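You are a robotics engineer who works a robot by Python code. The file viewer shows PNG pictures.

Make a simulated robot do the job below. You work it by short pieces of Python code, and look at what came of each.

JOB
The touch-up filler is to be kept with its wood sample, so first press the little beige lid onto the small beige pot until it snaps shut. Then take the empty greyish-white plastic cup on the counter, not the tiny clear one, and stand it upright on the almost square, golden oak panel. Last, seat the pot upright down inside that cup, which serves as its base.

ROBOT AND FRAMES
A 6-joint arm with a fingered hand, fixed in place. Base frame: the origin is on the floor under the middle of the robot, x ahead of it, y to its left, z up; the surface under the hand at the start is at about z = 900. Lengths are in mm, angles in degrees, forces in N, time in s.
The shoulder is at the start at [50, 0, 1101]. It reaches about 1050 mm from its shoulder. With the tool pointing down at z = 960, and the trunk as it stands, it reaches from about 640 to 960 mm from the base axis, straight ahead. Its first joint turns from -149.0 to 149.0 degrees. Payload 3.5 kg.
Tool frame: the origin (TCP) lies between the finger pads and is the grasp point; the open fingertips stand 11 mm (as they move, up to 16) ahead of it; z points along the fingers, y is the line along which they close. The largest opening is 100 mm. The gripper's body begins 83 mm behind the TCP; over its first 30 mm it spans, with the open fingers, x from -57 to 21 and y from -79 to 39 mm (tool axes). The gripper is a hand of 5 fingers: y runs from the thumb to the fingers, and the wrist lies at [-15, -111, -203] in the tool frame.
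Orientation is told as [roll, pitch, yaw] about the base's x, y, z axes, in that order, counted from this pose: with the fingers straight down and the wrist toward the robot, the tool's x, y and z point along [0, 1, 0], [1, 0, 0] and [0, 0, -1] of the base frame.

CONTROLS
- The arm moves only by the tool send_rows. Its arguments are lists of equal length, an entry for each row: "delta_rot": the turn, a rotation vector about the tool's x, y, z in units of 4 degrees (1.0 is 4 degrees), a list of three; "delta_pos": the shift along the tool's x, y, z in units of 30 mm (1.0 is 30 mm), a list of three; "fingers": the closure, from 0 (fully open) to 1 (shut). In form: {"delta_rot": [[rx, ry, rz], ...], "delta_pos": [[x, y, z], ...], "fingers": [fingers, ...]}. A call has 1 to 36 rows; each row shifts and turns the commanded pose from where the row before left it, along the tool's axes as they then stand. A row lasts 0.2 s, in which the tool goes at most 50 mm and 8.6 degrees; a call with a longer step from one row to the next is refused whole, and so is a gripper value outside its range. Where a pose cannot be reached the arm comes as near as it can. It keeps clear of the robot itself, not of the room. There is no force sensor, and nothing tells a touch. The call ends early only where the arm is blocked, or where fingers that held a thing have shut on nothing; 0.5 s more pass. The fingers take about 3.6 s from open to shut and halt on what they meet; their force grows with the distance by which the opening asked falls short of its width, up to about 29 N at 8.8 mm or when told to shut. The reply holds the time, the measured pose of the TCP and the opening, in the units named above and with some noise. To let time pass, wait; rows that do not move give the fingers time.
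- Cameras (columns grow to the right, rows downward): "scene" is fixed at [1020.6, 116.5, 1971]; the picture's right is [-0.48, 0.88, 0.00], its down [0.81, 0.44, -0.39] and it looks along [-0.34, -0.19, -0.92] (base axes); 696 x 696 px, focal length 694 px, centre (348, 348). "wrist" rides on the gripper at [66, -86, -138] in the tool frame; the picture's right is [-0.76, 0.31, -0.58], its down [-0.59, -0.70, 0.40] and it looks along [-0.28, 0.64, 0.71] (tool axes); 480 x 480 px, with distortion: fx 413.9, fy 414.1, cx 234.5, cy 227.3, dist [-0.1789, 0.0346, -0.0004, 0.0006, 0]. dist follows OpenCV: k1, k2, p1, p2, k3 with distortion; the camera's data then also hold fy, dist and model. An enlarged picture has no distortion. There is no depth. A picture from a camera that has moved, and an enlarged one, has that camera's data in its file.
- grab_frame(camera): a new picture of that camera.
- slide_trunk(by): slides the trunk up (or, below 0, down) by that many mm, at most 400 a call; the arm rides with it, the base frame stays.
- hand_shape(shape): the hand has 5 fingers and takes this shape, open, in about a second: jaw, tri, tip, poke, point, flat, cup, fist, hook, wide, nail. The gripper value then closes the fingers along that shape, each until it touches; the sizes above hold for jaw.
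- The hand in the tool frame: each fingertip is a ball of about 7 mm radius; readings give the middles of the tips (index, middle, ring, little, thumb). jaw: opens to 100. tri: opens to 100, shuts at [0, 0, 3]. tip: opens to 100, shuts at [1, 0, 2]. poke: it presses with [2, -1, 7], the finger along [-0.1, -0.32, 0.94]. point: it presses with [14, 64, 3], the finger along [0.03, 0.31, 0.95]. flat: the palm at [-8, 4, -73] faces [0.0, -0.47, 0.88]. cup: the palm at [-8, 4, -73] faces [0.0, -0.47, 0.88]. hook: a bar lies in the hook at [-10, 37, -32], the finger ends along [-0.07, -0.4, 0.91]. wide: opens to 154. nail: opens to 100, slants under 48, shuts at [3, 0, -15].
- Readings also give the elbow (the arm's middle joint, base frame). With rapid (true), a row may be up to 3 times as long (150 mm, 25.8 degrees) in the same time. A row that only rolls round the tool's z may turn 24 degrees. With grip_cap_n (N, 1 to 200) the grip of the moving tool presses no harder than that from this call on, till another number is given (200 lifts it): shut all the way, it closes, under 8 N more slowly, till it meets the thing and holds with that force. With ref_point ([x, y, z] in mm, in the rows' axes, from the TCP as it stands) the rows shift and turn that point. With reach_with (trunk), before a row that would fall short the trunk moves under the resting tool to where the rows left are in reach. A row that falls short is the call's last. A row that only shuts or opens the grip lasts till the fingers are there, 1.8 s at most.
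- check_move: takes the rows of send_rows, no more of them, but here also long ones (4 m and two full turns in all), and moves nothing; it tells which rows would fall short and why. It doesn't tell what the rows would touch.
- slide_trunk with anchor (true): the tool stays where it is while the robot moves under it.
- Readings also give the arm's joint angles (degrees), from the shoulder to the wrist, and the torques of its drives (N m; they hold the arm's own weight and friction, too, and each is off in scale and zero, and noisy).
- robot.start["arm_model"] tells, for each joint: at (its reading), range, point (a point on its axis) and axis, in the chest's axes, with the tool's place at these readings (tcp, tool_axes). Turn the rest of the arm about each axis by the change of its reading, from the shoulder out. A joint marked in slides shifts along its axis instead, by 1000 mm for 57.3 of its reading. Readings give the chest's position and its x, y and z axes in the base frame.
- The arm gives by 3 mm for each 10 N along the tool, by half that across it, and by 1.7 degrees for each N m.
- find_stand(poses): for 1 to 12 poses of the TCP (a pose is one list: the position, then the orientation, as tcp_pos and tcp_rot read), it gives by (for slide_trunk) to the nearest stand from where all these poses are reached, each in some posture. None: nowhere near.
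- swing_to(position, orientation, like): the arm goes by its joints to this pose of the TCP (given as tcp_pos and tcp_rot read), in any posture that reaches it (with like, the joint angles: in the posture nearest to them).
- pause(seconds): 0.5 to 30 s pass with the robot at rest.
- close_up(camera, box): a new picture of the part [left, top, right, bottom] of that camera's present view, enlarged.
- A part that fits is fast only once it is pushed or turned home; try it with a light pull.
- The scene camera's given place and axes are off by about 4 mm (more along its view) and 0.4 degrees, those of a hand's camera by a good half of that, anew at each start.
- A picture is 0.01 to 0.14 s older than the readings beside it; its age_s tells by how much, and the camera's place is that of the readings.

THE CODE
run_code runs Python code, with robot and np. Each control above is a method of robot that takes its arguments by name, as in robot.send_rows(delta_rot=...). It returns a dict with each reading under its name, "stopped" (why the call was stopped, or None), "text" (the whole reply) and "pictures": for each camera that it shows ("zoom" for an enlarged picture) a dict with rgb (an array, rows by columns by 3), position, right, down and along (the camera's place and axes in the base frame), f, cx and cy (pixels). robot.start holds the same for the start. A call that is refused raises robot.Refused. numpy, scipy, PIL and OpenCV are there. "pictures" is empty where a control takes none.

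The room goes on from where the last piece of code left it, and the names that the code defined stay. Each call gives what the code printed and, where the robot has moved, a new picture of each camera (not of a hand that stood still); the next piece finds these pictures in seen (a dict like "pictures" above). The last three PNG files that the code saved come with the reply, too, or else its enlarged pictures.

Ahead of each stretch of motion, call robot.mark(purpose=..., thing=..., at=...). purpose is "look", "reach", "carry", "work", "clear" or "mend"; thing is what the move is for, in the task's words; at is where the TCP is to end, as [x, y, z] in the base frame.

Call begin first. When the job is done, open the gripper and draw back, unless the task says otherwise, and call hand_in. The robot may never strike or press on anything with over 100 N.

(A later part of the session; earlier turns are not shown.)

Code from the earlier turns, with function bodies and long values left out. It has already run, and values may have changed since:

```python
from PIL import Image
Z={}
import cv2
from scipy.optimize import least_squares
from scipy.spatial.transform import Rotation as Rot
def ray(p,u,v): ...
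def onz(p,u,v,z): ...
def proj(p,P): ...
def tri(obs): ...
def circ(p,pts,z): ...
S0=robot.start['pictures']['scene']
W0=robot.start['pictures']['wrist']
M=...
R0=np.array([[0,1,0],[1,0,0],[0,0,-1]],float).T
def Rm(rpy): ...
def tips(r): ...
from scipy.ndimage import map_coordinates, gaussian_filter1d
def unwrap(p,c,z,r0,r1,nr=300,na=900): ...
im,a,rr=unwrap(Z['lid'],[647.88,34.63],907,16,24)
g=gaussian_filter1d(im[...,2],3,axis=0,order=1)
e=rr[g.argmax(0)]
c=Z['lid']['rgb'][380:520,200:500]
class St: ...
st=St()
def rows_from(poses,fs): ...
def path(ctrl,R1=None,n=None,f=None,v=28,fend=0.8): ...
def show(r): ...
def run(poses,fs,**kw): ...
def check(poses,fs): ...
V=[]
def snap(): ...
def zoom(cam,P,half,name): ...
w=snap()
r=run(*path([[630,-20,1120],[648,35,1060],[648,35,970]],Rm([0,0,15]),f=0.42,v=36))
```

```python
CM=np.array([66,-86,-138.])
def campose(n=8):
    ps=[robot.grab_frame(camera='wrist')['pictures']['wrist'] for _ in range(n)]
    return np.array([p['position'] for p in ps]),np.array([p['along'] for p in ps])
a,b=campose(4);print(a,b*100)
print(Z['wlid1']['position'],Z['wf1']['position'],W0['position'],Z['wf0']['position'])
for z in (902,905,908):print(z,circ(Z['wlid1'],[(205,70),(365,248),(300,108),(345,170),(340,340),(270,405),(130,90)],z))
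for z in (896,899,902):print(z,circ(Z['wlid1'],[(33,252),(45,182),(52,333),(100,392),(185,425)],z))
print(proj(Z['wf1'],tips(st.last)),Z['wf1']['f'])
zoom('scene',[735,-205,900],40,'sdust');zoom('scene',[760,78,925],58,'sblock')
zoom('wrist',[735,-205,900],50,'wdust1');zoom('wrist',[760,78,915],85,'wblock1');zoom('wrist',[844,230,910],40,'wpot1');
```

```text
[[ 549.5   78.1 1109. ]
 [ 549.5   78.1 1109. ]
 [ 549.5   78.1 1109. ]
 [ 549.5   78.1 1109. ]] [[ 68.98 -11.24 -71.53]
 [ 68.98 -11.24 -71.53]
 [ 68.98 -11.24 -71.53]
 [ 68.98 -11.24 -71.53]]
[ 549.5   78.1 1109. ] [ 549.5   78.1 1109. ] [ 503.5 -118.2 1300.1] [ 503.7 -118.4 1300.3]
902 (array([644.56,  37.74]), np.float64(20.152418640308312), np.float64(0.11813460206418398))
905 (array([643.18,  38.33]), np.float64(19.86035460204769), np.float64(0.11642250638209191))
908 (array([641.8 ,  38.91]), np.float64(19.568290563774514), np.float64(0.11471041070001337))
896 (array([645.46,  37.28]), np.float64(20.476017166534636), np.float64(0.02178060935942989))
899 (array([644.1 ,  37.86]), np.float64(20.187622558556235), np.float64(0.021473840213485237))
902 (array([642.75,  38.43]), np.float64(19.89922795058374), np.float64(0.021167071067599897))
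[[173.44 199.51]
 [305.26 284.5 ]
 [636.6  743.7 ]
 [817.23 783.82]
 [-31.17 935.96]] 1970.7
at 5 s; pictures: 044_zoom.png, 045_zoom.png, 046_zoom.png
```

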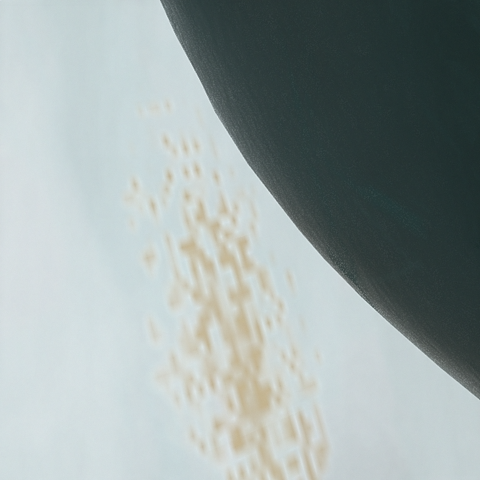

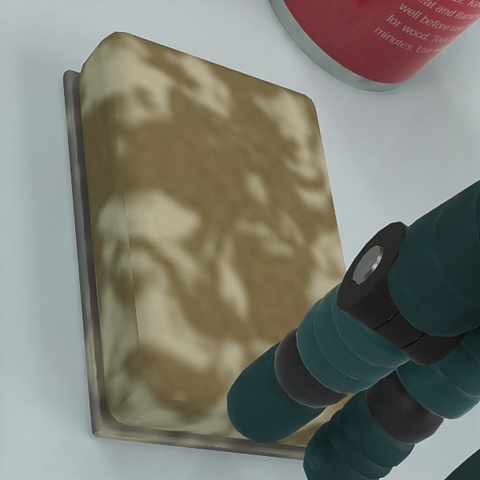

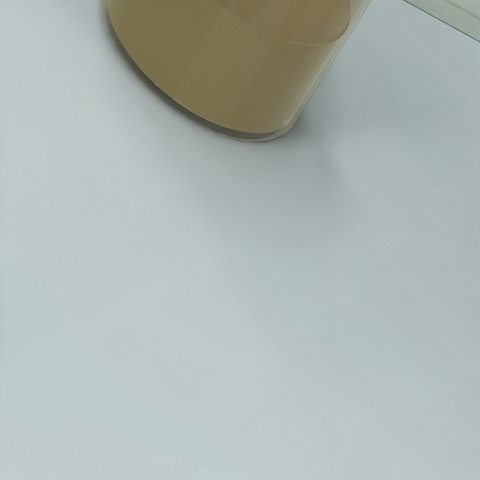

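```python
def warp(p,c,half,res=0.25):
    g=np.arange(-half,half+1e-6,res);X,Y=np.meshgrid(c[0]+g,c[1]+g)
    uv=proj(p,np.stack([X,Y,np.full_like(X,c[2])],-1).reshape(-1,3)).reshape(len(g),len(g),2).astype('float32')
    return cv2.remap(p['rgb'],uv[...,0],uv[...,1],cv2.INTER_LINEAR)
def match(pa,pb,c,half=10,s=8,res=0.25):
    c=np.array(c,float)
    A=cv2.GaussianBlur(warp(pa,c,half,res)[...,2].astype('float32'),(0,0),2);B=cv2.GaussianBlur(warp(pb,c,half+s,res)[...,2].astype('float32'),(0,0),2)
    m=cv2.matchTemplate(B,A,cv2.TM_CCOEFF_NORMED);j,i=np.unravel_index(m.argmax(),m.shape)
    d=np.array([i*res-s,j*res-s,0])
    return proj(pa,c)[0],proj(pb,c+d)[0],m.max(),d
for k in ('wb','wcl','wcup','wf','wt'):Z[k]['view']=0
print(onz(S0,254,378,900))
PT=[]
for a,b in M: PT.append([(a[0],a[1],a[2]),(b[0],b[1],b[2])])
def addm(a,bs,c,half=10,thr=0.7):
    o=[]
    for b in bs:
        ua,ub,sc,d=match(Z[a],Z[b],c,half);print(a,b,c,round(float(sc),2),d)
        if sc>thr:o.append((b,*ub))
    if o:PT.append([(a,*ua)]+o)
    return len(PT)-1 if o else None
TAB=[]
for c in ([735,-205,900],[720,-215,900],[750,-195,900]):
    i=addm('sdust',['wdust1','wcl'],c,12)
    if i is not None:TAB.append(i)
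for c in ([745,65,925],[770,100,925],[785,90,925],[730,65,925],[765,75,925]):addm('sblock',['wblock1'],c,12)
addm('lid',['wlid1'],[647.5,34.5,906],11)
for c in ([590,-190,902],[650,-180,902],[590,-220,902],[600,-160,902]):addm('mid',['wcl'],c,18)
```

```text
[ 740.92 -211.51  900.  ]
sdust wdust1 [735, -205, 900] 0.99 [-5.75  5.    0.  ]
sdust wcl [735, -205, 900] 0.99 [-2.25  2.25  0.  ]
sdust wdust1 [720, -215, 900] 0.2 [7.25 8.   0.  ]
sdust wcl [720, -215, 900] 0.99 [-2.5  2.5  0. ]
sdust wdust1 [750, -195, 900] 0.99 [-6.    4.75  0.  ]
sdust wcl [750, -195, 900] 0.08 [-2.    2.25  0.  ]
sblock wblock1 [745, 65, 925] 0.99 [-3.  3.  0.]
sblock wblock1 [770, 100, 925] 1.0 [-2.5   2.75  0.  ]
sblock wblock1 [785, 90, 925] 1.0 [-2.75  2.75  0.  ]
sblock wblock1 [730, 65, 925] 0.99 [-3.    3.25  0.  ]
sblock wblock1 [765, 75, 925] 1.0 [-3.    2.75  0.  ]
lid wlid1 [647.5, 34.5, 906] 0.99 [-4.25  3.75  0.  ]
mid wcl [590, -190, 902] 1.0 [-1.25  3.75  0.  ]
mid wcl [650, -180, 902] 0.92 [-0.5   3.75  0.  ]
mid wcl [590, -220, 902] 0.98 [-1.5  4.   0. ]
mid wcl [600, -160, 902] 1.0 [-1.25  3.75  0.  ]
at 5 s; pictures: none, as the robot has not moved
```

```python
def overlay_tips(name,r,p=None):
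    p=p or Z[name];im=Z[name]['rgb'].copy();im=np.clip(im.astype(float)*1.6,0,255).astype('uint8');T=tips(r)
    for P in T[[0,1,4]]:
        u,v=proj(p,P)[0];rad=7*p['f']/((P-p['position'])@p['along'])
        cv2.circle(im,(int(u),int(v)),int(rad),(255,0,0),1);cv2.circle(im,(int(u),int(v)),2,(255,0,0),-1)
        print(name,round(u),round(v),round(rad,1))
    return im
zoom('wrist',tips(st.last)[4],50,'wt1')
Image.fromarray(np.hstack([overlay_tips('sf0',V[0]['r']),overlay_tips('sf1',V[1]['r'])])).save('o1.png')
Image.fromarray(np.hstack([overlay_tips('wf0',V[0]['r']),overlay_tips('wf1',V[1]['r']),overlay_tips('wt1',V[1]['r'])])).save('o2.png')
```

```text
sf0 408 369 45.4
sf0 299 342 45.1
sf0 708 -187 43.5
sf1 391 362 32.1
sf1 319 343 32.1
sf1 422 49 31.3
wf0 179 181 74.6
wf0 305 297 71.4
wf0 -239 1498 111.5
wf1 173 200 69.9
wf1 305 284 68.8
wf1 -31 936 90.9
wt1 434 -434 63.3
wt1 553 -357 62.3
wt1 248 233 82.3
at 5 s; pictures: o1.png, o2.png
```

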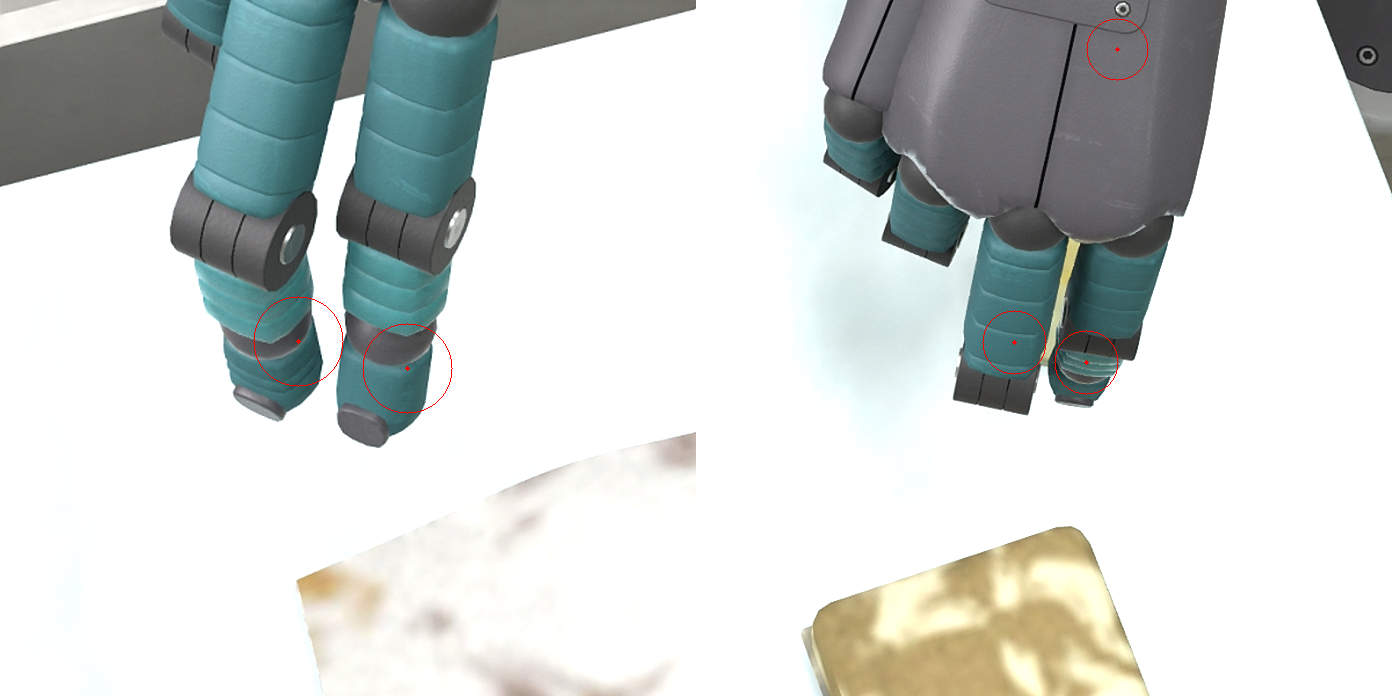

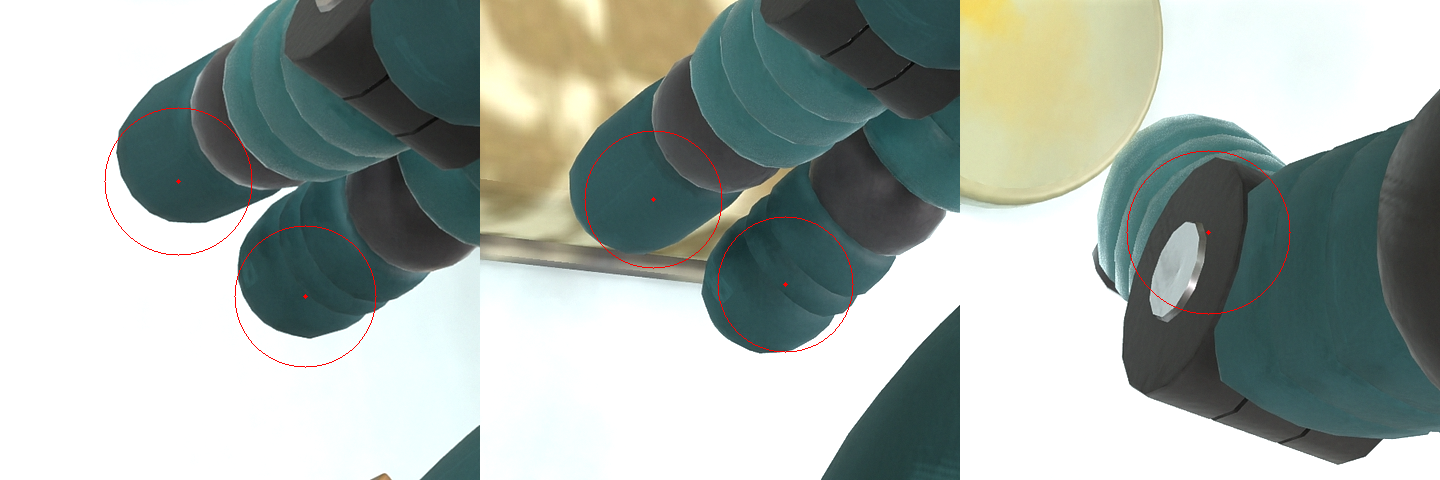

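```python
def camR(p): return np.array([p['right'],p['down'],p['along']]).T
def ortho(A):
    U,_,Vt=np.linalg.svd(A);return U@Vt
for p,r in ((W0,robot.start),(V[0]['w'],V[0]['r']),(V[1]['w'],V[1]['r'])):
    R=Rm(r['tcp_rot']);print(R.T@(p['position']-r['tcp_pos']),(R.T@camR(p)).T.ravel()*100)
RM=ortho(R0.T@(camR(W0)+camR(V[0]['w'])));CM=np.array([66.1,-85.9,-138.4])
def tool_of(p):
    R=ortho(camR(p))@RM.T;return p['position']-R@CM,R
def rpy(R):return Rot.from_matrix(R@R0.T).as_euler('xyz',degrees=True)
for v in V:
    a,b=tool_of(v['w']);print(a,rpy(b))
def intool(p):
    q=dict(p);q['position']=CM;q['right'],q['down'],q['along']=RM.T;return q
FT=[('wf',robot.start['fingertips'][0],(102,221)),('wf',robot.start['fingertips'][1],(187,304)),('wf',robot.start['fingertips'][2],(294,364)),
('wf0',V[0]['r']['fingertips'][0],(189,150)),('wf0',V[0]['r']['fingertips'][1],(308,267)),
('wf1',V[1]['r']['fingertips'][0],(157,185)),('wf1',V[1]['r']['fingertips'][1],(288,286))]
for n,P,uv in FT:
    d=(np.array(P)-CM)@RM[:,2]
    print(n,(np.array(uv)-proj(intool(Z[n]),np.array(P))[0])*d/Z[n]['f'])
```

```text
[  66.2   -85.84 -138.85] [-75.71  30.56 -57.73 -58.89 -70.2   40.05 -28.29  64.33  71.15]
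[  66.2  -85.7 -139. ] [-75.71  30.57 -57.73 -58.87 -70.26  39.98 -28.34  64.26  71.19]
[  65.35  -86.88 -138.79] [-75.83  31.04 -57.33 -58.92 -70.26  39.91 -27.89  64.04  71.57]
[ 589.65 -184.54 1161.95] [-0.01 -0.03 -0.01]
[648.73  35.64 970.24] [-0.1   0.31 14.75]
wf [-0.49 -2.51]
wf [ 0.83 -3.14]
wf [-1.14 -2.48]
wf0 [ 0.52 -2.46]
wf0 [-0.18 -2.46]
wf1 [-1.   -2.47]
wf1 [-1.15 -0.89]
at 5 s; pictures: none, as the robot has not moved
```

```python
def iswrist(n):return Z[n]['rgb'].shape[0]==480
SF=[('sf0',0,V[0]['r']['fingertips'][0],(381,393)),('sf0',0,V[0]['r']['fingertips'][1],(275,366)),('sf1',1,V[1]['r']['fingertips'][0],(382,375))]
CAL=dict(w=np.zeros(6),s=np.zeros(6),v={})
def fix(p,cal=None,view=None):
    cal=cal or CAL
    w=p['rgb'].shape[0]==480
    e=cal['w'] if w else cal['s']
    if w and p.get('view') in cal['v']:e=e+cal['v'][p['view']]
    R=ortho(camR(p));q=dict(p);q['position']=p['position']+R@e[:3]
    q['right'],q['down'],q['along']=(R@Rot.from_rotvec(e[3:],degrees=True).as_matrix()).T
    return q
def fixt(p,cal=None):
    q=intool(p);q.pop('view',None);return fix(q,cal)
LEVEL=[[0,1,2,3],[4,5,6,7],TAB]
def solve():
    views=sorted({Z[o[0]]['view'] for pt in PT for o in pt if iswrist(o[0])})
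    def unpack(x):return dict(w=x[:6],s=x[6:12],v={v:x[12+6*i:18+6*i] for i,v in enumerate(views)})
    def res(x,out=False):
        cal=unpack(x);r=list(x[:3]/2)+list(x[3:6]/0.22)+list(x[6:9]/[3.5,3.5,6])+list(x[9:12]/0.35)
        for v in views:r+=list(cal['v'][v]/[.2,.2,.2,.04,.04,.04])
        C={n:fix(Z[n],cal) for n in {o[0] for pt in PT for o in pt}}
        Xs=[]
        for pt in PT:
            X,_=tri([(C[n],u,v) for n,u,v in pt]);Xs.append(X)
            for n,u,v in pt:
                d=(X-C[n]['position'])@C[n]['along'];r+=list((proj(C[n],X)[0]-[u,v])*d/C[n]['f']/0.25)
        for L in LEVEL:
            z=np.array([Xs[i][2] for i in L]);r+=list((z-z.mean())/0.5)
        for n,P,uv in FT:
            q=fixt(Z[n],cal);d=(np.array(P)-CM)@RM[:,2];r+=list((np.array(uv)-proj(q,np.array(P))[0])*d/q['f']/0.8)
        for n,v,P,uv in SF:
            a,b=tool_of(V[v]['w']);X=a+b@np.array(P);q=fix(Z[n],cal);d=(X-q['position'])@q['along'];r+=list((np.array(uv)-proj(q,X)[0])*d/q['f']/1.0)
        return (np.array(r),np.array(Xs)) if out else np.array(r)
    s=least_squares(res,np.zeros(12+6*len(views)),diff_step=None,x_scale=1.0)
    r,Xs=res(s.x,True);CAL.update(unpack(s.x))
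    cov=np.linalg.inv(s.jac.T@s.jac)
    print('chi2',(r**2).sum(),len(r),'w',CAL['w'],'s',CAL['s'],'\nsd',np.sqrt(np.diag(cov))[:12])
    smp=np.array([res(x,True)[1] for x in np.random.multivariate_normal(s.x,cov,30)])
    return Xs,smp.std(0),r
Xs,sd,r=solve()
for pt,X,s_ in zip(PT,Xs,sd):print([o[0] for o in pt],X,s_)
print(r[-20:])
LT=[(205,70),(365,248),(300,108),(345,170),(340,340),(270,405),(130,90)];LB=[(33,252),(45,182),(52,333),(100,392),(185,425)]
for z in (902,904,906,908):print(z,circ(fix(Z['wlid1']),LT,z),circ(fix(Z['lid']),[(209,350),(350,215),(497,355),(355,486),(250,255),(452,254),(252,445),(455,447)],z))
for z in (896,898,900,902):print(z,circ(fix(Z['wlid1']),LB,z))
```

```text
chi2 34.702136316159326 149 w [ 0.7   1.52 -1.05 -0.25 -0.11 -0.3 ] s [ 0.44 -1.15 -0.41  0.14  0.16  0.26] 
sd [0.51 0.5  0.77 0.11 0.11 0.1  2.39 2.55 1.89 0.14 0.13 0.11]
['sb', 'wb'] [ 890.19 -120.51  913.09] [0.79 0.71 0.96]
['sb', 'wb'] [ 953.48 -184.18  913.09] [0.89 0.89 1.05]
['sb', 'wb'] [1018.23    6.89  912.82] [1.06 0.74 1.22]
['sb', 'wb'] [1080.77  -56.53  913.62] [1.15 0.92 1.28]
['sb', 'wb'] [ 976.37 -194.39  908.54] [0.93 0.95 1.09]
['sb', 'wb'] [1049.26 -262.3   908.46] [1.05 1.19 1.23]
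['sb', 'wb'] [1085.09  -78.02  908.83] [1.15 0.96 1.29]
['sb', 'wb'] [1157.78 -145.92  908.6 ] [1.27 1.19 1.41]
['mid', 'wcl'] [ 680.95 -135.11  904.05] [0.62 0.51 0.76]
['mid', 'wcl'] [ 572.   -260.48  906.87] [0.74 0.61 1.02]
['sdust', 'wdust1', 'wcl'] [ 729.02 -204.71  899.29] [0.71 0.61 0.77]
['sdust', 'wcl'] [ 713.88 -214.62  899.28] [0.71 0.63 0.82]
['sdust', 'wdust1'] [ 744.   -194.88  899.07] [0.7  0.61 0.79]
['sblock', 'wblock1'] [740.48  65.83 924.16] [0.63 0.35 0.74]
['sblock', 'wblock1'] [765.72 100.73 924.09] [0.7  0.37 0.78]
['sblock', 'wblock1'] [780.67  90.69 923.95] [0.71 0.37 0.79]
['sblock', 'wblock1'] [725.45  65.98 924.22] [0.61 0.35 0.74]
['sblock', 'wblock1'] [760.55  75.69 923.99] [0.67 0.36 0.76]
['lid', 'wlid1'] [642.12  35.55 904.2 ] [0.52 0.39 0.78]
['mid', 'wcl'] [ 584.62 -188.28  903.81] [0.66 0.54 0.91]
['mid', 'wcl'] [ 644.86 -178.25  904.22] [0.65 0.54 0.8 ]
['mid', 'wcl'] [ 584.47 -218.11  903.84] [0.69 0.56 0.95]
['mid', 'wcl'] [ 594.6  -158.43  903.34] [0.63 0.52 0.86]
[-0.25 -0.21  1.52 -0.94 -0.81 -0.17  0.99 -0.13  0.24 -0.09 -0.83 -0.06
 -0.87  1.91 -0.5   0.04 -0.03 -0.03  0.74  0.71]
902 (array([642.54,  35.27]), np.float64(20.187549166303956), np.float64(0.1255281043371584)) (array([641.44,  35.56]), np.float64(20.119133501607088), np.float64(0.1679543930461779))
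904 (array([641.63,  35.67]), np.float64(19.99303878579436), np.float64(0.12431862025671732)) (array([642.15,  35.71]), np.float64(20.08152160879661), np.float64(0.16764040921430884))
906 (array([640.72,  36.07]), np.float64(19.798528405267035), np.float64(0.1231091361762842)) (array([642.86,  35.86]), np.float64(20.043909715964435), np.float64(0.16732642538247022))
908 (array([639.81,  36.47]), np.float64(19.604018024757234), np.float64(0.12189965209581304)) (array([643.57,  36.01]), np.float64(20.006297823145736), np.float64(0.16701244155062622))
896 (array([643.51,  34.81]), np.float64(20.54492578016912), np.float64(0.02015247138980253))
898 (array([642.62,  35.2 ]), np.float64(20.352533219353248), np.float64(0.019963753960565624))
900 (array([641.73,  35.59]), np.float64(20.16014065853745), np.float64(0.01977503653132602))
902 (array([640.83,  35.98]), np.float64(19.967748097731064), np.float64(0.019586319102066877))
at 5 s; pictures: none, as the robot has not moved
```

```python
robot.mark(purpose='reach',thing='little beige lid',at=[641.4,35.4,909])
r=run(*path([[641,35.2,945],[641,35.2,914]],f=0.51,n=7))
def now():
    snap();a,b=tool_of(V[-1]['w']);print('settled',a,rpy(b),'minus cmd',a-st.p);return a,b
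a,b=now()
zoom('wrist',[642,35.5,903],85,'wlid2')
def ftips():
    print(robot.check_move(delta_pos=[[0,0,0]],delta_rot=[[0,0,0]],fingers=[st.f])['text'])
ftips()
```

```text
t 6.7 stop None tcp [642.6, 35.4, 914.8] [-0.3, 0.1, 14.6] err [1.6 0.2 0.8] w 49.1
 tips [[8.9, 31.1, 4.1], [-8.9, 32.2, 4.2], [-22.8, -16.8, -41.2], [-32.4, -16.1, -49.0], [0.3, -31.9, 3.1]]
 q [0.9, 92.0, 0.0, 0.6, 11.0, -56.7, -18.8] tau [-0.03, 12.14, 0.32, -0.26, 0.22, 1.22, -0.04] chest [-0.3, 0.5, 1100.8]
settled [641.47  33.39 915.3 ] [-0.21  0.16 14.77] minus cmd [ 0.47 -1.81  1.3 ]
every row is in reach
fingertips at the last pose, as now bent (base frame): [[671.0, 52.0, 911.0], [676.0, 35.0, 911.0], [633.0, 9.0, 956.0], [636.0, -1.0, 964.0], [612.0, 27.0, 911.0]]
at 7 s; pictures: scene, wrist, 051_zoom.png
```

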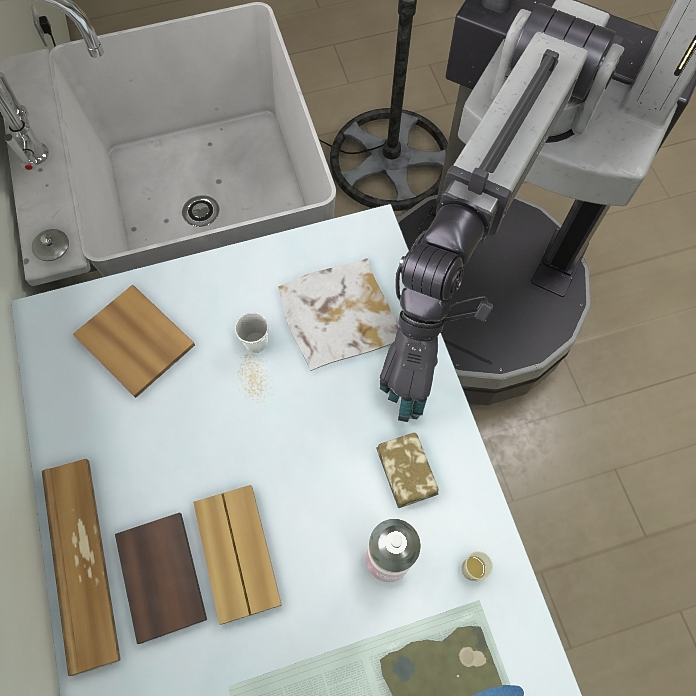

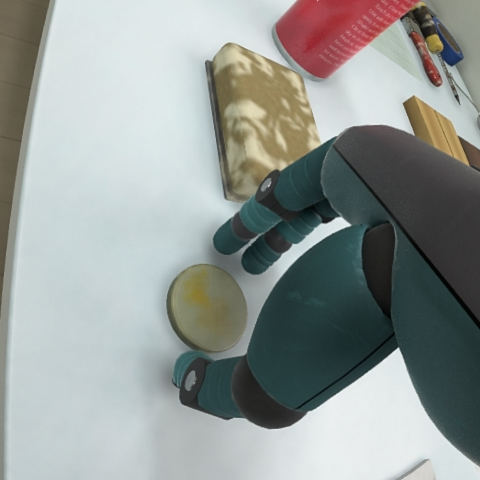

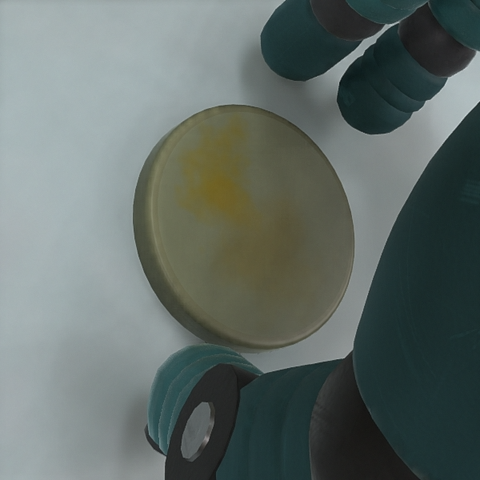

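```python
from scipy.spatial import ConvexHull
def lid_pts(c,r,h,rho,tilt=(0,0),up=-1):
    # c: centre of the top face; up=-1 in the tool frame
    a=np.linspace(0,2*np.pi,180,endpoint=False)
    prof=[(r-rho+rho*np.sin(t),-(rho-rho*np.cos(t))) for t in np.linspace(0,np.pi/2,7)]+[(r,-h)]
    P=np.vstack([np.c_[q*np.cos(a),q*np.sin(a),np.full_like(a,z*up)] for q,z in prof])
    return Rot.from_rotvec([tilt[0],tilt[1],0],degrees=True).apply(P)+c
def sil_res(p,P,E):
    eq=ConvexHull(proj(p,P)).equations
    return (E@eq[:,:2].T+eq[:,2]).max(1)
def edges(p,P,w=8,thr=3,sign=1,ch=2):
    uv=proj(p,P);H=ConvexHull(uv);pts=uv[H.vertices];c=pts.mean(0);eq=H.equations;E=[]
    im=p['rgb'][...,ch].astype(float)
    for t in np.linspace(0,2*np.pi,120,endpoint=False):
        d=np.array([np.cos(t),np.sin(t)]);den=eq[:,:2]@d;s=np.where(den>1e-9,-(eq[:,:2]@c+eq[:,2])/np.maximum(den,1e-9),1e9);k=s.argmin();q=c+d*s[k];n=eq[k,:2]
        ss=np.arange(-w,w+.01,0.25);L=q+ss[:,None]*n
        g=sign*gaussian_filter1d(map_coordinates(im,[L[:,1]-0.5,L[:,0]-0.5],order=1,mode='nearest'),4,order=1)*4
        if g.max()>thr and 2<g.argmax()<len(g)-3:E.append(L[g.argmax()])
    return np.array(E)
zoom('wrist',[642,35.5,903],55,'wlid2b')
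LE={}
for n,c0 in (('wlid1',[1.5,-6.5,66]),('wlid2b',[0,0.5,10.5])):
    p=fixt(Z[n]);x=np.r_[c0,5.3]
    for it in range(3):
        E=edges(p,lid_pts(x[:3],20.07,x[3],1.2),w=25 if it==0 else 6,thr=8)
        s=least_squares(lambda x:sil_res(p,lid_pts(x[:3],20.07,x[3],1.2),E),x,loss='soft_l1',f_scale=0.5);x=s.x
    LE[n]=E;a,b=tool_of(Z[n]);print(n,x,len(E),np.median(abs(s.fun)),'base',a+b@x[:3])
p=fix(Z['lid']);x=np.array([642,35.5,20.07,5.3])
E=edges(p,lid_pts(np.r_[x[:2],904.5],x[2],x[3],1.2,up=1),w=12,thr=5)
s=least_squares(lambda x:sil_res(p,lid_pts(np.r_[x[:2],904.5],x[2],x[3],1.2,up=1),E),x,loss='soft_l1',f_scale=0.5);print(s.x,np.median(abs(s.fun)))
print(proj(fixt(Z['wlid2']),np.array(st.last['fingertips'])))
```

```text
wlid1 [ 2.13 -6.63 64.92  4.83] 111 0.24714169319520352 base [641.46  35.81 905.35]
wlid2b [0.44 0.59 9.6  4.8 ] 115 0.23254508848464184 base [641.91  33.92 905.71]
[642.16  35.83  20.19   5.04] 0.17042004090625085
[[298.78  40.7 ]
 [376.07  94.46]
 [572.01 330.58]
 [673.64 353.44]
 [203.75 401.76]]
at 7 s; pictures: 054_zoom.png
```

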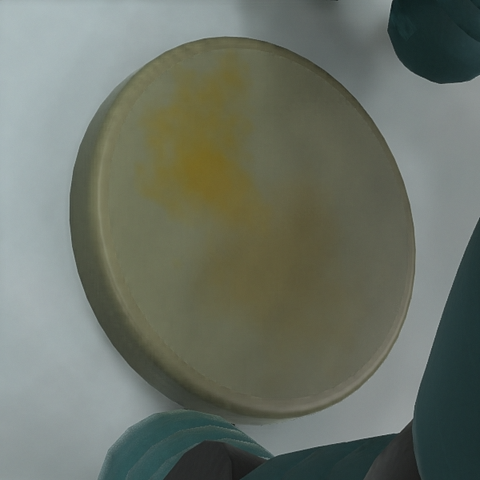

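```python
p0=st.p.copy();d=st.R@np.array([0,0.3,4.9])
poses=[(p0+d*0.6,st.R),(p0+d,st.R),(p0+d,st.R)]
r=run(poses,[st.f,st.f,1.0],grip_cap_n=7)
now();zoom('wrist',[642,35.5,903],75,'wlid3');ftips()
def fitlid(n,c0,tilt=False,w0=20,sign=1,ch=2,thr=8,save=False):
    p=fixt(Z[n]);x=np.r_[c0,0,0] if tilt else np.array(c0,float)
    mk=lambda x:lid_pts(x[:3],20.19,4.87,1.2,tilt=x[3:] if tilt else (0,0))
    for it in range(3):
        E=edges(p,mk(x),w=w0 if it==0 else 5,thr=thr,sign=sign,ch=ch)
        s=least_squares(lambda x:sil_res(p,mk(x),E),x,loss='cauchy' if it else 'soft_l1',f_scale=0.5);x=s.x
    a,b=tool_of(Z[n]);print(n,'lid top in tool',x,len(E),np.median(abs(s.fun)).round(2),'base',a+b@x[:3])
    if save:
        im=Z[n]['rgb'].copy()
        for (u,v),e in zip(E,s.fun):cv2.circle(im,(int(u),int(v)),1,(0,255,0) if abs(e)<1 else (255,0,0),-1)
        Image.fromarray(im).save('fit_'+n+'.png')
    return x
fitlid('wlid3',[0,0.8,5.8]);fitlid('wlid3',[0,0.8,5.8],True);
```

```text
t 9.0 stop None tcp [642.1, 35.4, 912.1] [-0.2, 0.2, 14.6] err [0.81 0.12 3.  ] w 28.2
 tips [[9.0, 16.5, 3.8], [-9.5, 18.2, 4.0], [-23.2, -18.1, -44.7], [-32.7, -16.5, -54.1], [0.1, -30.2, 2.8]]
 q [0.9, 91.7, 0.0, 0.6, 11.0, -56.5, -18.8] tau [-0.26, 8.71, 0.36, 0.07, -0.1, 0.78, -0.12] chest [-0.9, 0.5, 1100.8]
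settled [641.84  34.59 912.13] [-0.18  0.32 14.72] minus cmd [ 0.55 -0.69  3.03]
every row is in reach
fingertips at the last pose, as now bent (base frame): [[657.0, 48.0, 906.0], [663.0, 31.0, 906.0], [632.0, 9.0, 955.0], [635.0, -1.0, 964.0], [614.0, 28.0, 907.0]]
wlid3 lid top in tool [-1.72 -5.52  7.51] 77 0.02 base [636.91  31.49 904.66]
wlid3 lid top in tool [-1.65 -5.65  7.29  0.04  0.22] 77 0.1 base [636.77  31.52 904.88]
at 9 s; pictures: scene, wrist, 058_zoom.png
```

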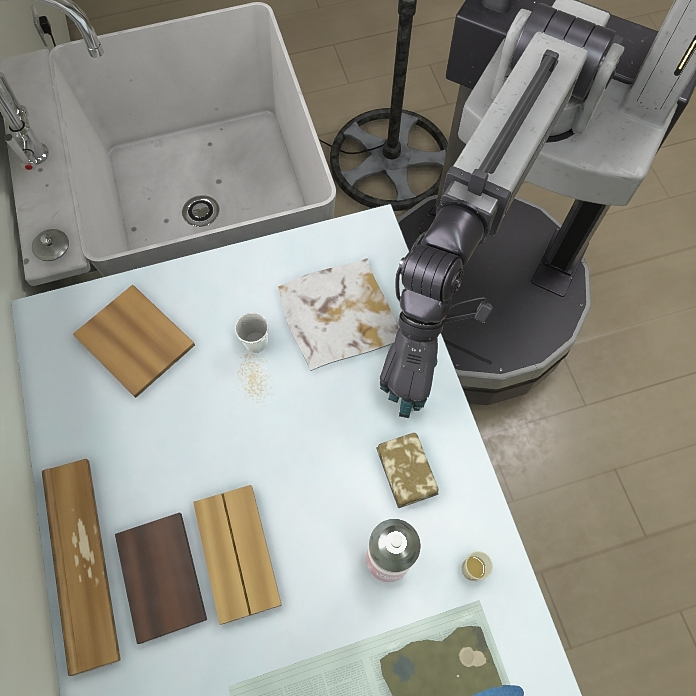

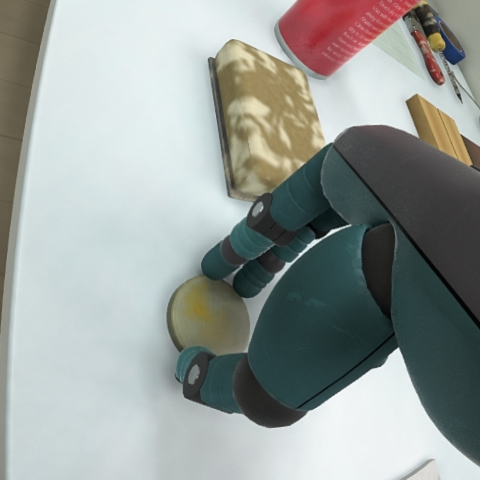

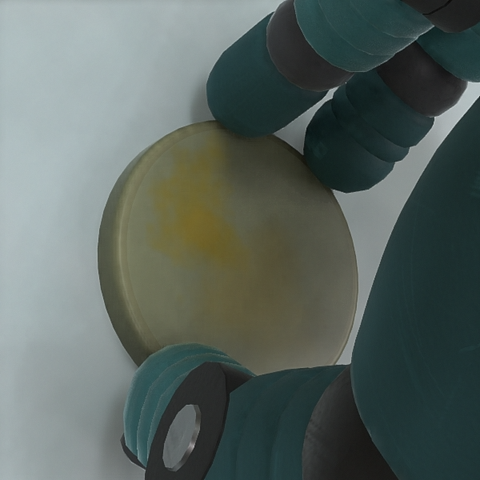

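```python
robot.mark(purpose='carry',thing='little beige lid',at=[839,230,960])
p0=st.p.copy()
r=run([(p0+[0,0,3],st.R),(p0+[0,0,7],st.R)],[1,1])
now();zoom('wrist',[640,33,907],75,'wlid4')
fitlid('wlid4',[-1,-3,7.4],True,w0=30);
```

```text
t 9.9 stop None tcp [644.4, 35.1, 916.8] [-0.3, 0.1, 14.6] err [ 3.11 -0.18  0.7 ] w 20.5
 tips [[8.0, 7.7, 2.8], [-9.0, 16.7, 4.5], [-22.7, -19.3, -51.4], [-32.6, -16.9, -59.6], [0.5, -21.8, 2.4]]
 q [0.9, 92.2, 0.0, 0.6, 11.0, -56.8, -18.7] tau [-0.87, 12.3, 0.45, 0.23, 0.14, 1.17, 0.04] chest [-0.3, 0.5, 1100.7]
settled [641.26  33.75 916.33] [-0.26  0.25 14.72] minus cmd [-0.03 -1.53  0.23]
wlid4 lid top in tool [-2.19 -2.28 11.08  1.02 -0.67] 64 0.06 base [639.58  30.99 905.27]
at 10 s; pictures: scene, wrist, 064_zoom.png
```

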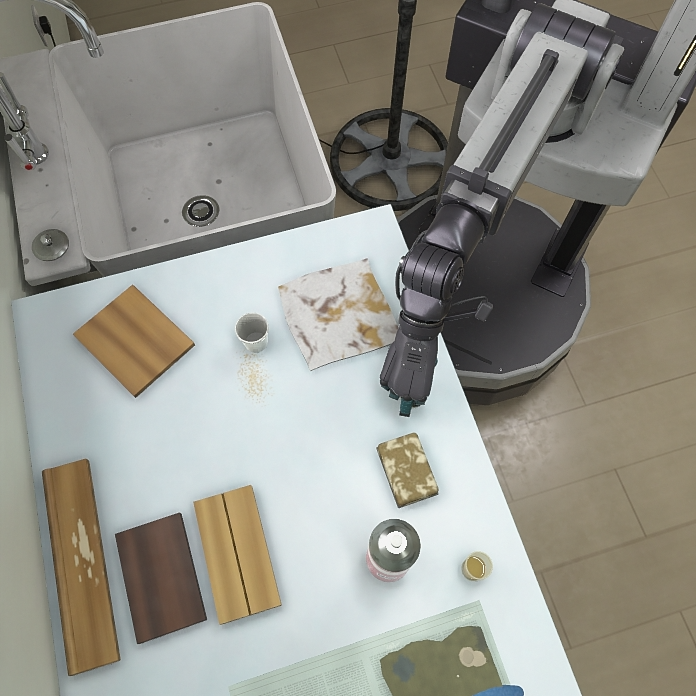

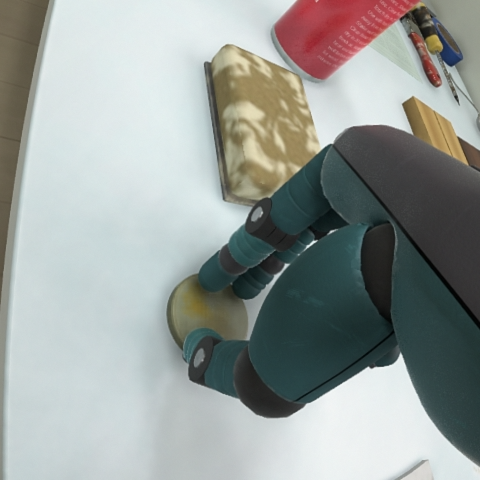

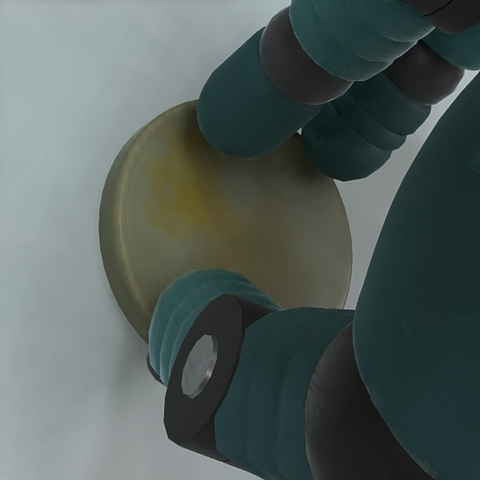

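```python
robot.mark(purpose='mend',thing='little beige lid',at=[640,30,925])
r=run(*path([[640,30.5,926]],n=2,f=0.7,fend=0.5)) if False else run([(st.p+[0,0,5],st.R),(np.array([640,30.5,926.]),st.R)],[0.78,0.7])
r=robot.hand_shape(shape='nail');st.f=0;show(r)
r=run([(st.p.copy(),st.R)],[0.52])
now();zoom('wrist',[640,33,920],110,'wlid5');ftips()
fitlid('wlid5',[1,0,21],True,w0=20);
zoom('scene',tips(st.last)[0],45,'sn5');
```

```text
t 10.8 stop None tcp [640.1, 30.6, 926.1] [-0.2, 0.1, 14.6] err [0.1 0.1 0.1] w 28.8
 tips [[9.5, 21.6, 3.5], [-8.2, 23.2, 3.6], [-23.2, -16.7, -42.9], [-33.2, -15.7, -50.6], [0.7, -22.3, 3.0]]
 q [1.5, 93.5, 0.0, 0.6, 11.3, -58.2, -19.1] tau [-0.14, 12.73, 0.33, 0.84, 0.25, 1.08, -0.04] chest [-0.3, 0.5, 1100.8]
t 11.7 stop None tcp [640.0, 30.6, 926.0] [-0.3, 0.1, 14.6] err [0.  0.1 0. ] w 99.2
 tips [[1.0, 55.2, -0.1], [-8.4, -10.1, -28.2], [-23.4, -17.2, -40.5], [-32.9, -15.9, -49.8], [0.2, -56.6, 2.9]]
 q [1.5, 93.4, 0.0, 0.6, 11.2, -58.2, -19.1] tau [-0.41, 12.31, 0.36, 0.34, 0.15, 1.13, -0.01] chest [-0.3, 0.5, 1100.8]
t 13.4 stop None tcp [640.0, 30.6, 926.0] [-0.3, 0.1, 14.6] err [0.  0.1 0. ] w 48.5
 tips [[0.3, 29.6, -11.6], [-8.9, -11.3, -33.6], [-24.6, -17.3, -41.2], [-32.9, -15.9, -49.8], [0.8, -29.3, -11.4]]
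 q [1.5, 93.4, 0.0, 0.6, 11.2, -58.2, -19.1] tau [-0.39, 12.45, 0.37, 0.3, 0.18, 1.13, -0.01] chest [-0.3, 0.5, 1100.8]
settled [640.34  29.37 926.92] [-0.17  0.19 14.71] minus cmd [ 0.34 -1.13  0.92]
every row is in reach
fingertips at the last pose, as now bent (base frame): [[671.0, 39.0, 939.0], [633.0, 19.0, 960.0], [632.0, 3.0, 968.0], [635.0, -5.0, 976.0], [614.0, 24.0, 938.0]]
wlid5 lid top in tool [ 1.18  0.51 22.56  0.1   0.07] 101 0.01 base [640.49  30.55 904.36]
at 13 s; pictures: scene, wrist, 071_zoom.png, 073_zoom.png
```

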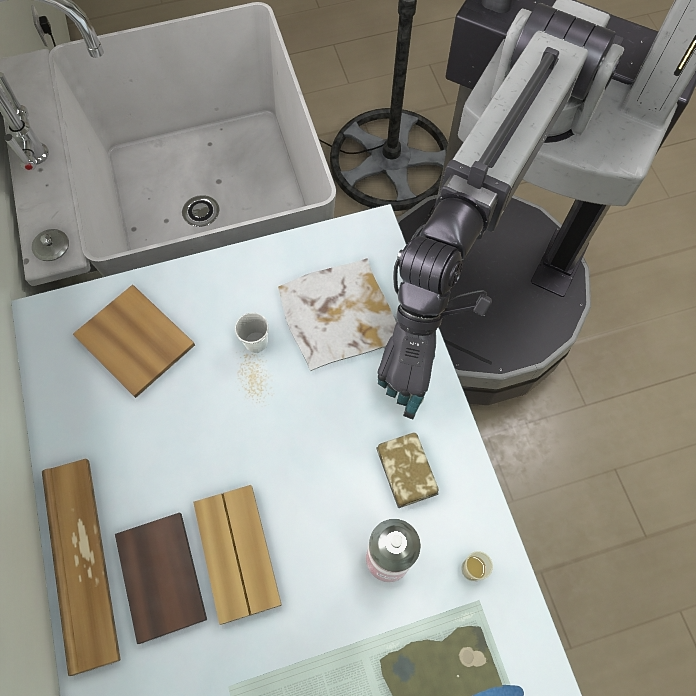

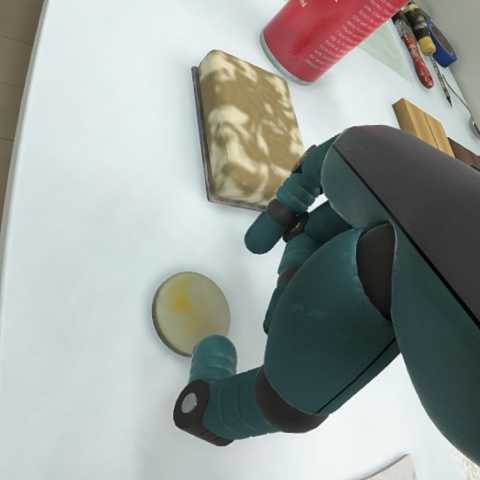

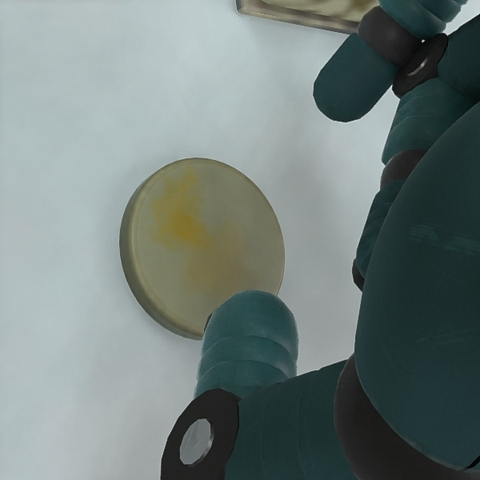

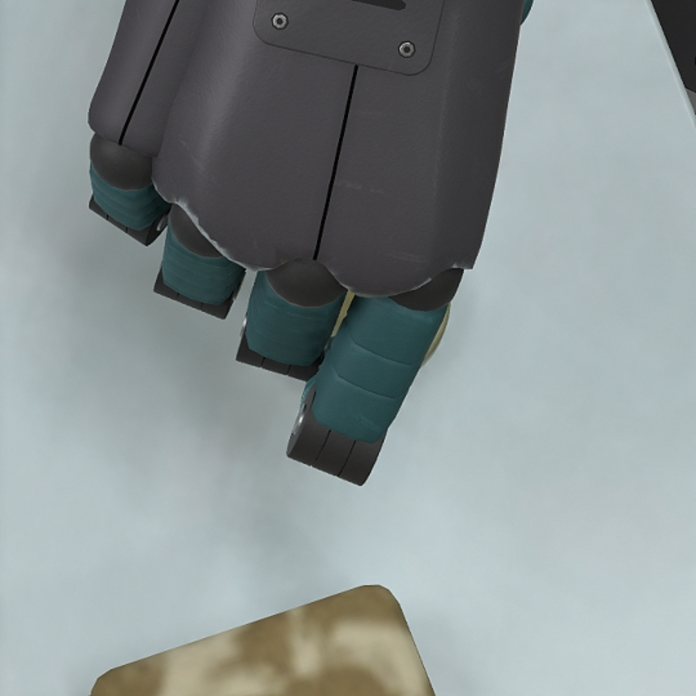

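```python
robot.mark(purpose='reach',thing='little beige lid',at=[640.3,30.6,896])
poses,fs=path([st.p+st.R@np.array([0,0.3,28.0])],n=5)
fs[-1]=fs[-2]=0.56
r=run(poses,fs)
now();zoom('wrist',[640,31,906],85,'wlid6');
fitlid('wlid6',[1,0,-5.4],True,w0=20);
```

```text
t 14.8 stop None tcp [642.5, 31.0, 898.2] [-0.3, 0.1, 14.6] err [2.21 0.42 0.2 ] w 44.0
 tips [[1.8, 29.5, -13.7], [-9.1, -11.6, -31.8], [-24.6, -17.3, -41.2], [-34.3, -15.0, -48.8], [1.3, -28.6, -13.4]]
 q [1.5, 90.1, 0.0, 0.6, 11.7, -54.9, -19.9] tau [-0.58, 12.77, 0.33, -1.52, 0.12, 1.11, 0.03] chest [-0.3, 0.5, 1100.8]
settled [641.48  28.98 898.9 ] [-0.15  0.25 14.71] minus cmd [ 1.19 -1.59  0.9 ]
wlid6 lid top in tool [ 1.55 -0.86 -6.06  0.1   0.31] 96 0.05 base [640.27  30.29 904.96]
at 15 s; pictures: scene, wrist, 078_zoom.png
```

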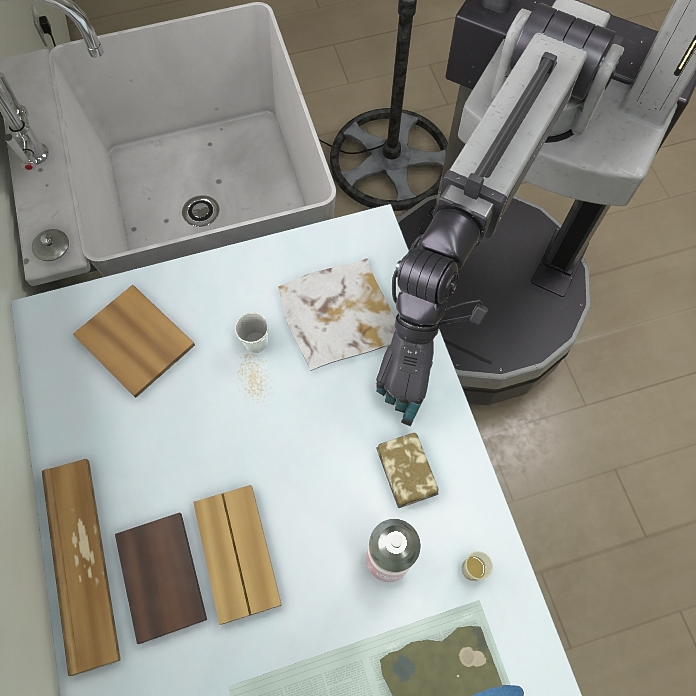

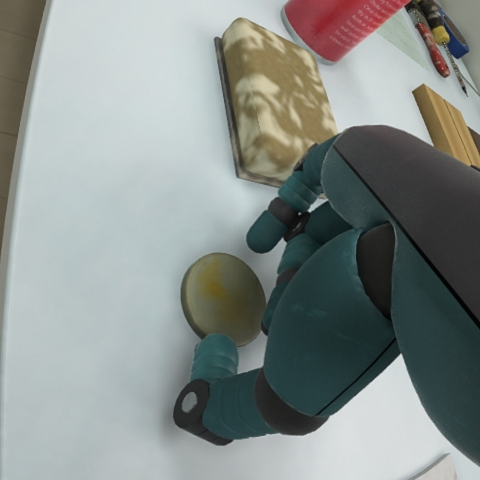

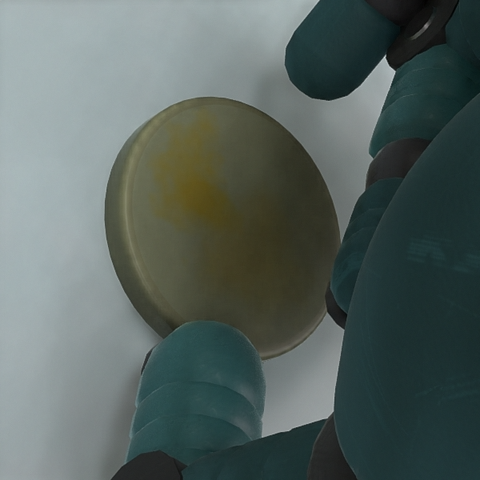

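```python
p0=st.p.copy();d=st.R@np.array([0,-0.6,3.3])
r=run([(p0+d,st.R),(p0+d,st.R)],[st.f,1.0],grip_cap_n=5)
now();zoom('wrist',[640,31,906],85,'wlid7');
fitlid('wlid7',[1.5,0,-9],True,w0=20);
```

```text
t 16.1 stop None tcp [643.1, 31.1, 896.8] [-0.3, 0.1, 14.6] err [3.39 0.68 2.1 ] w 34.3
 tips [[2.2, 23.8, -14.8], [-8.6, -13.6, -37.2], [-24.2, -18.2, -43.7], [-32.3, -17.2, -53.2], [2.4, -25.0, -15.4]]
 q [1.4, 89.7, 0.0, 0.5, 11.7, -54.5, -20.0] tau [-0.43, 12.23, 0.34, -1.53, 0.14, 1.03, -0.04] chest [-0.4, 0.5, 1100.8]
settled [641.5   29.53 895.94] [-0.13  0.21 14.76] minus cmd [ 1.79 -0.89  1.24]
wlid7 lid top in tool [ 1.46  1.82 -9.44  0.95  0.25] 85 0.01 base [642.92  31.44 905.37]
at 16 s; pictures: scene, wrist, 083_zoom.png
```

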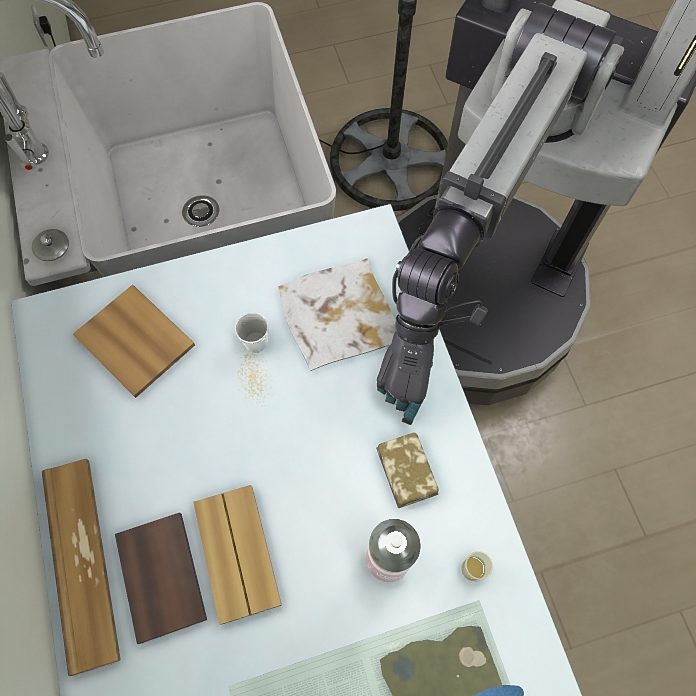

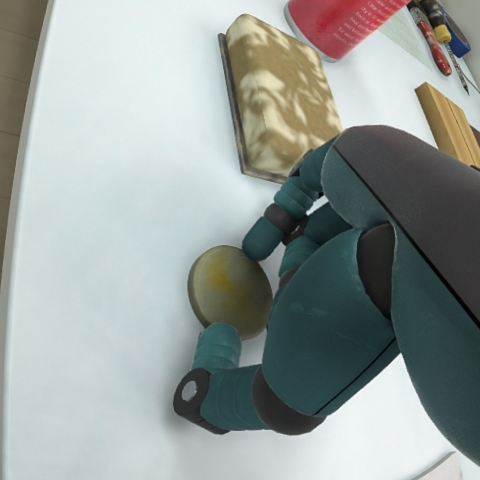

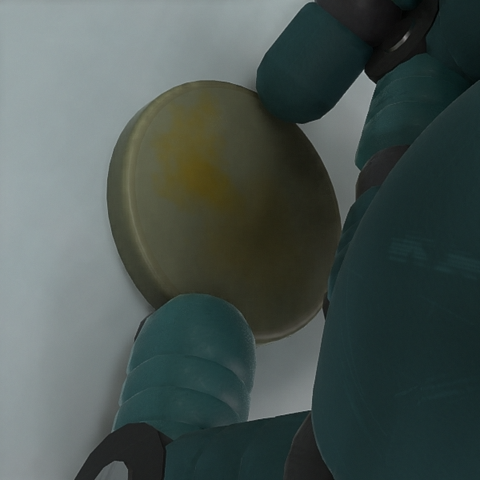

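```python
robot.mark(purpose='carry',thing='little beige lid',at=[839,230,950])
p0=st.p.copy()
r=run([(p0+[0,0,4],st.R),(p0+[0,0,12],st.R)],[1,1])
now();zoom('wrist',[642,31,916],85,'wlid8');
fitlid('wlid8',[1.5,1.8,-9.4],True,w0=20);
```

```text
t 17.0 stop None tcp [640.8, 30.8, 907.8] [-0.3, 0.2, 14.6] err [1.09 0.38 1.1 ] w 31.5
 tips [[0.8, 23.1, -13.8], [-8.4, -16.2, -45.6], [-22.7, -19.4, -51.4], [-31.7, -16.7, -61.1], [2.1, -23.8, -15.0]]
 q [1.3, 91.2, 0.0, 0.6, 11.4, -56.0, -19.5] tau [-0.36, 12.03, 0.35, -0.51, 0.22, 1.16, -0.06] chest [-0.3, 0.5, 1100.8]
settled [640.65  30.27 907.71] [-0.11  0.28 14.66] minus cmd [ 0.94 -0.15  1.01]
wlid8 lid top in tool [ 2.27  3.14 -8.15  4.85 -5.81] 89 0.04 base [643.15  33.29 915.85]
at 17 s; pictures: scene, wrist, 088_zoom.png
```

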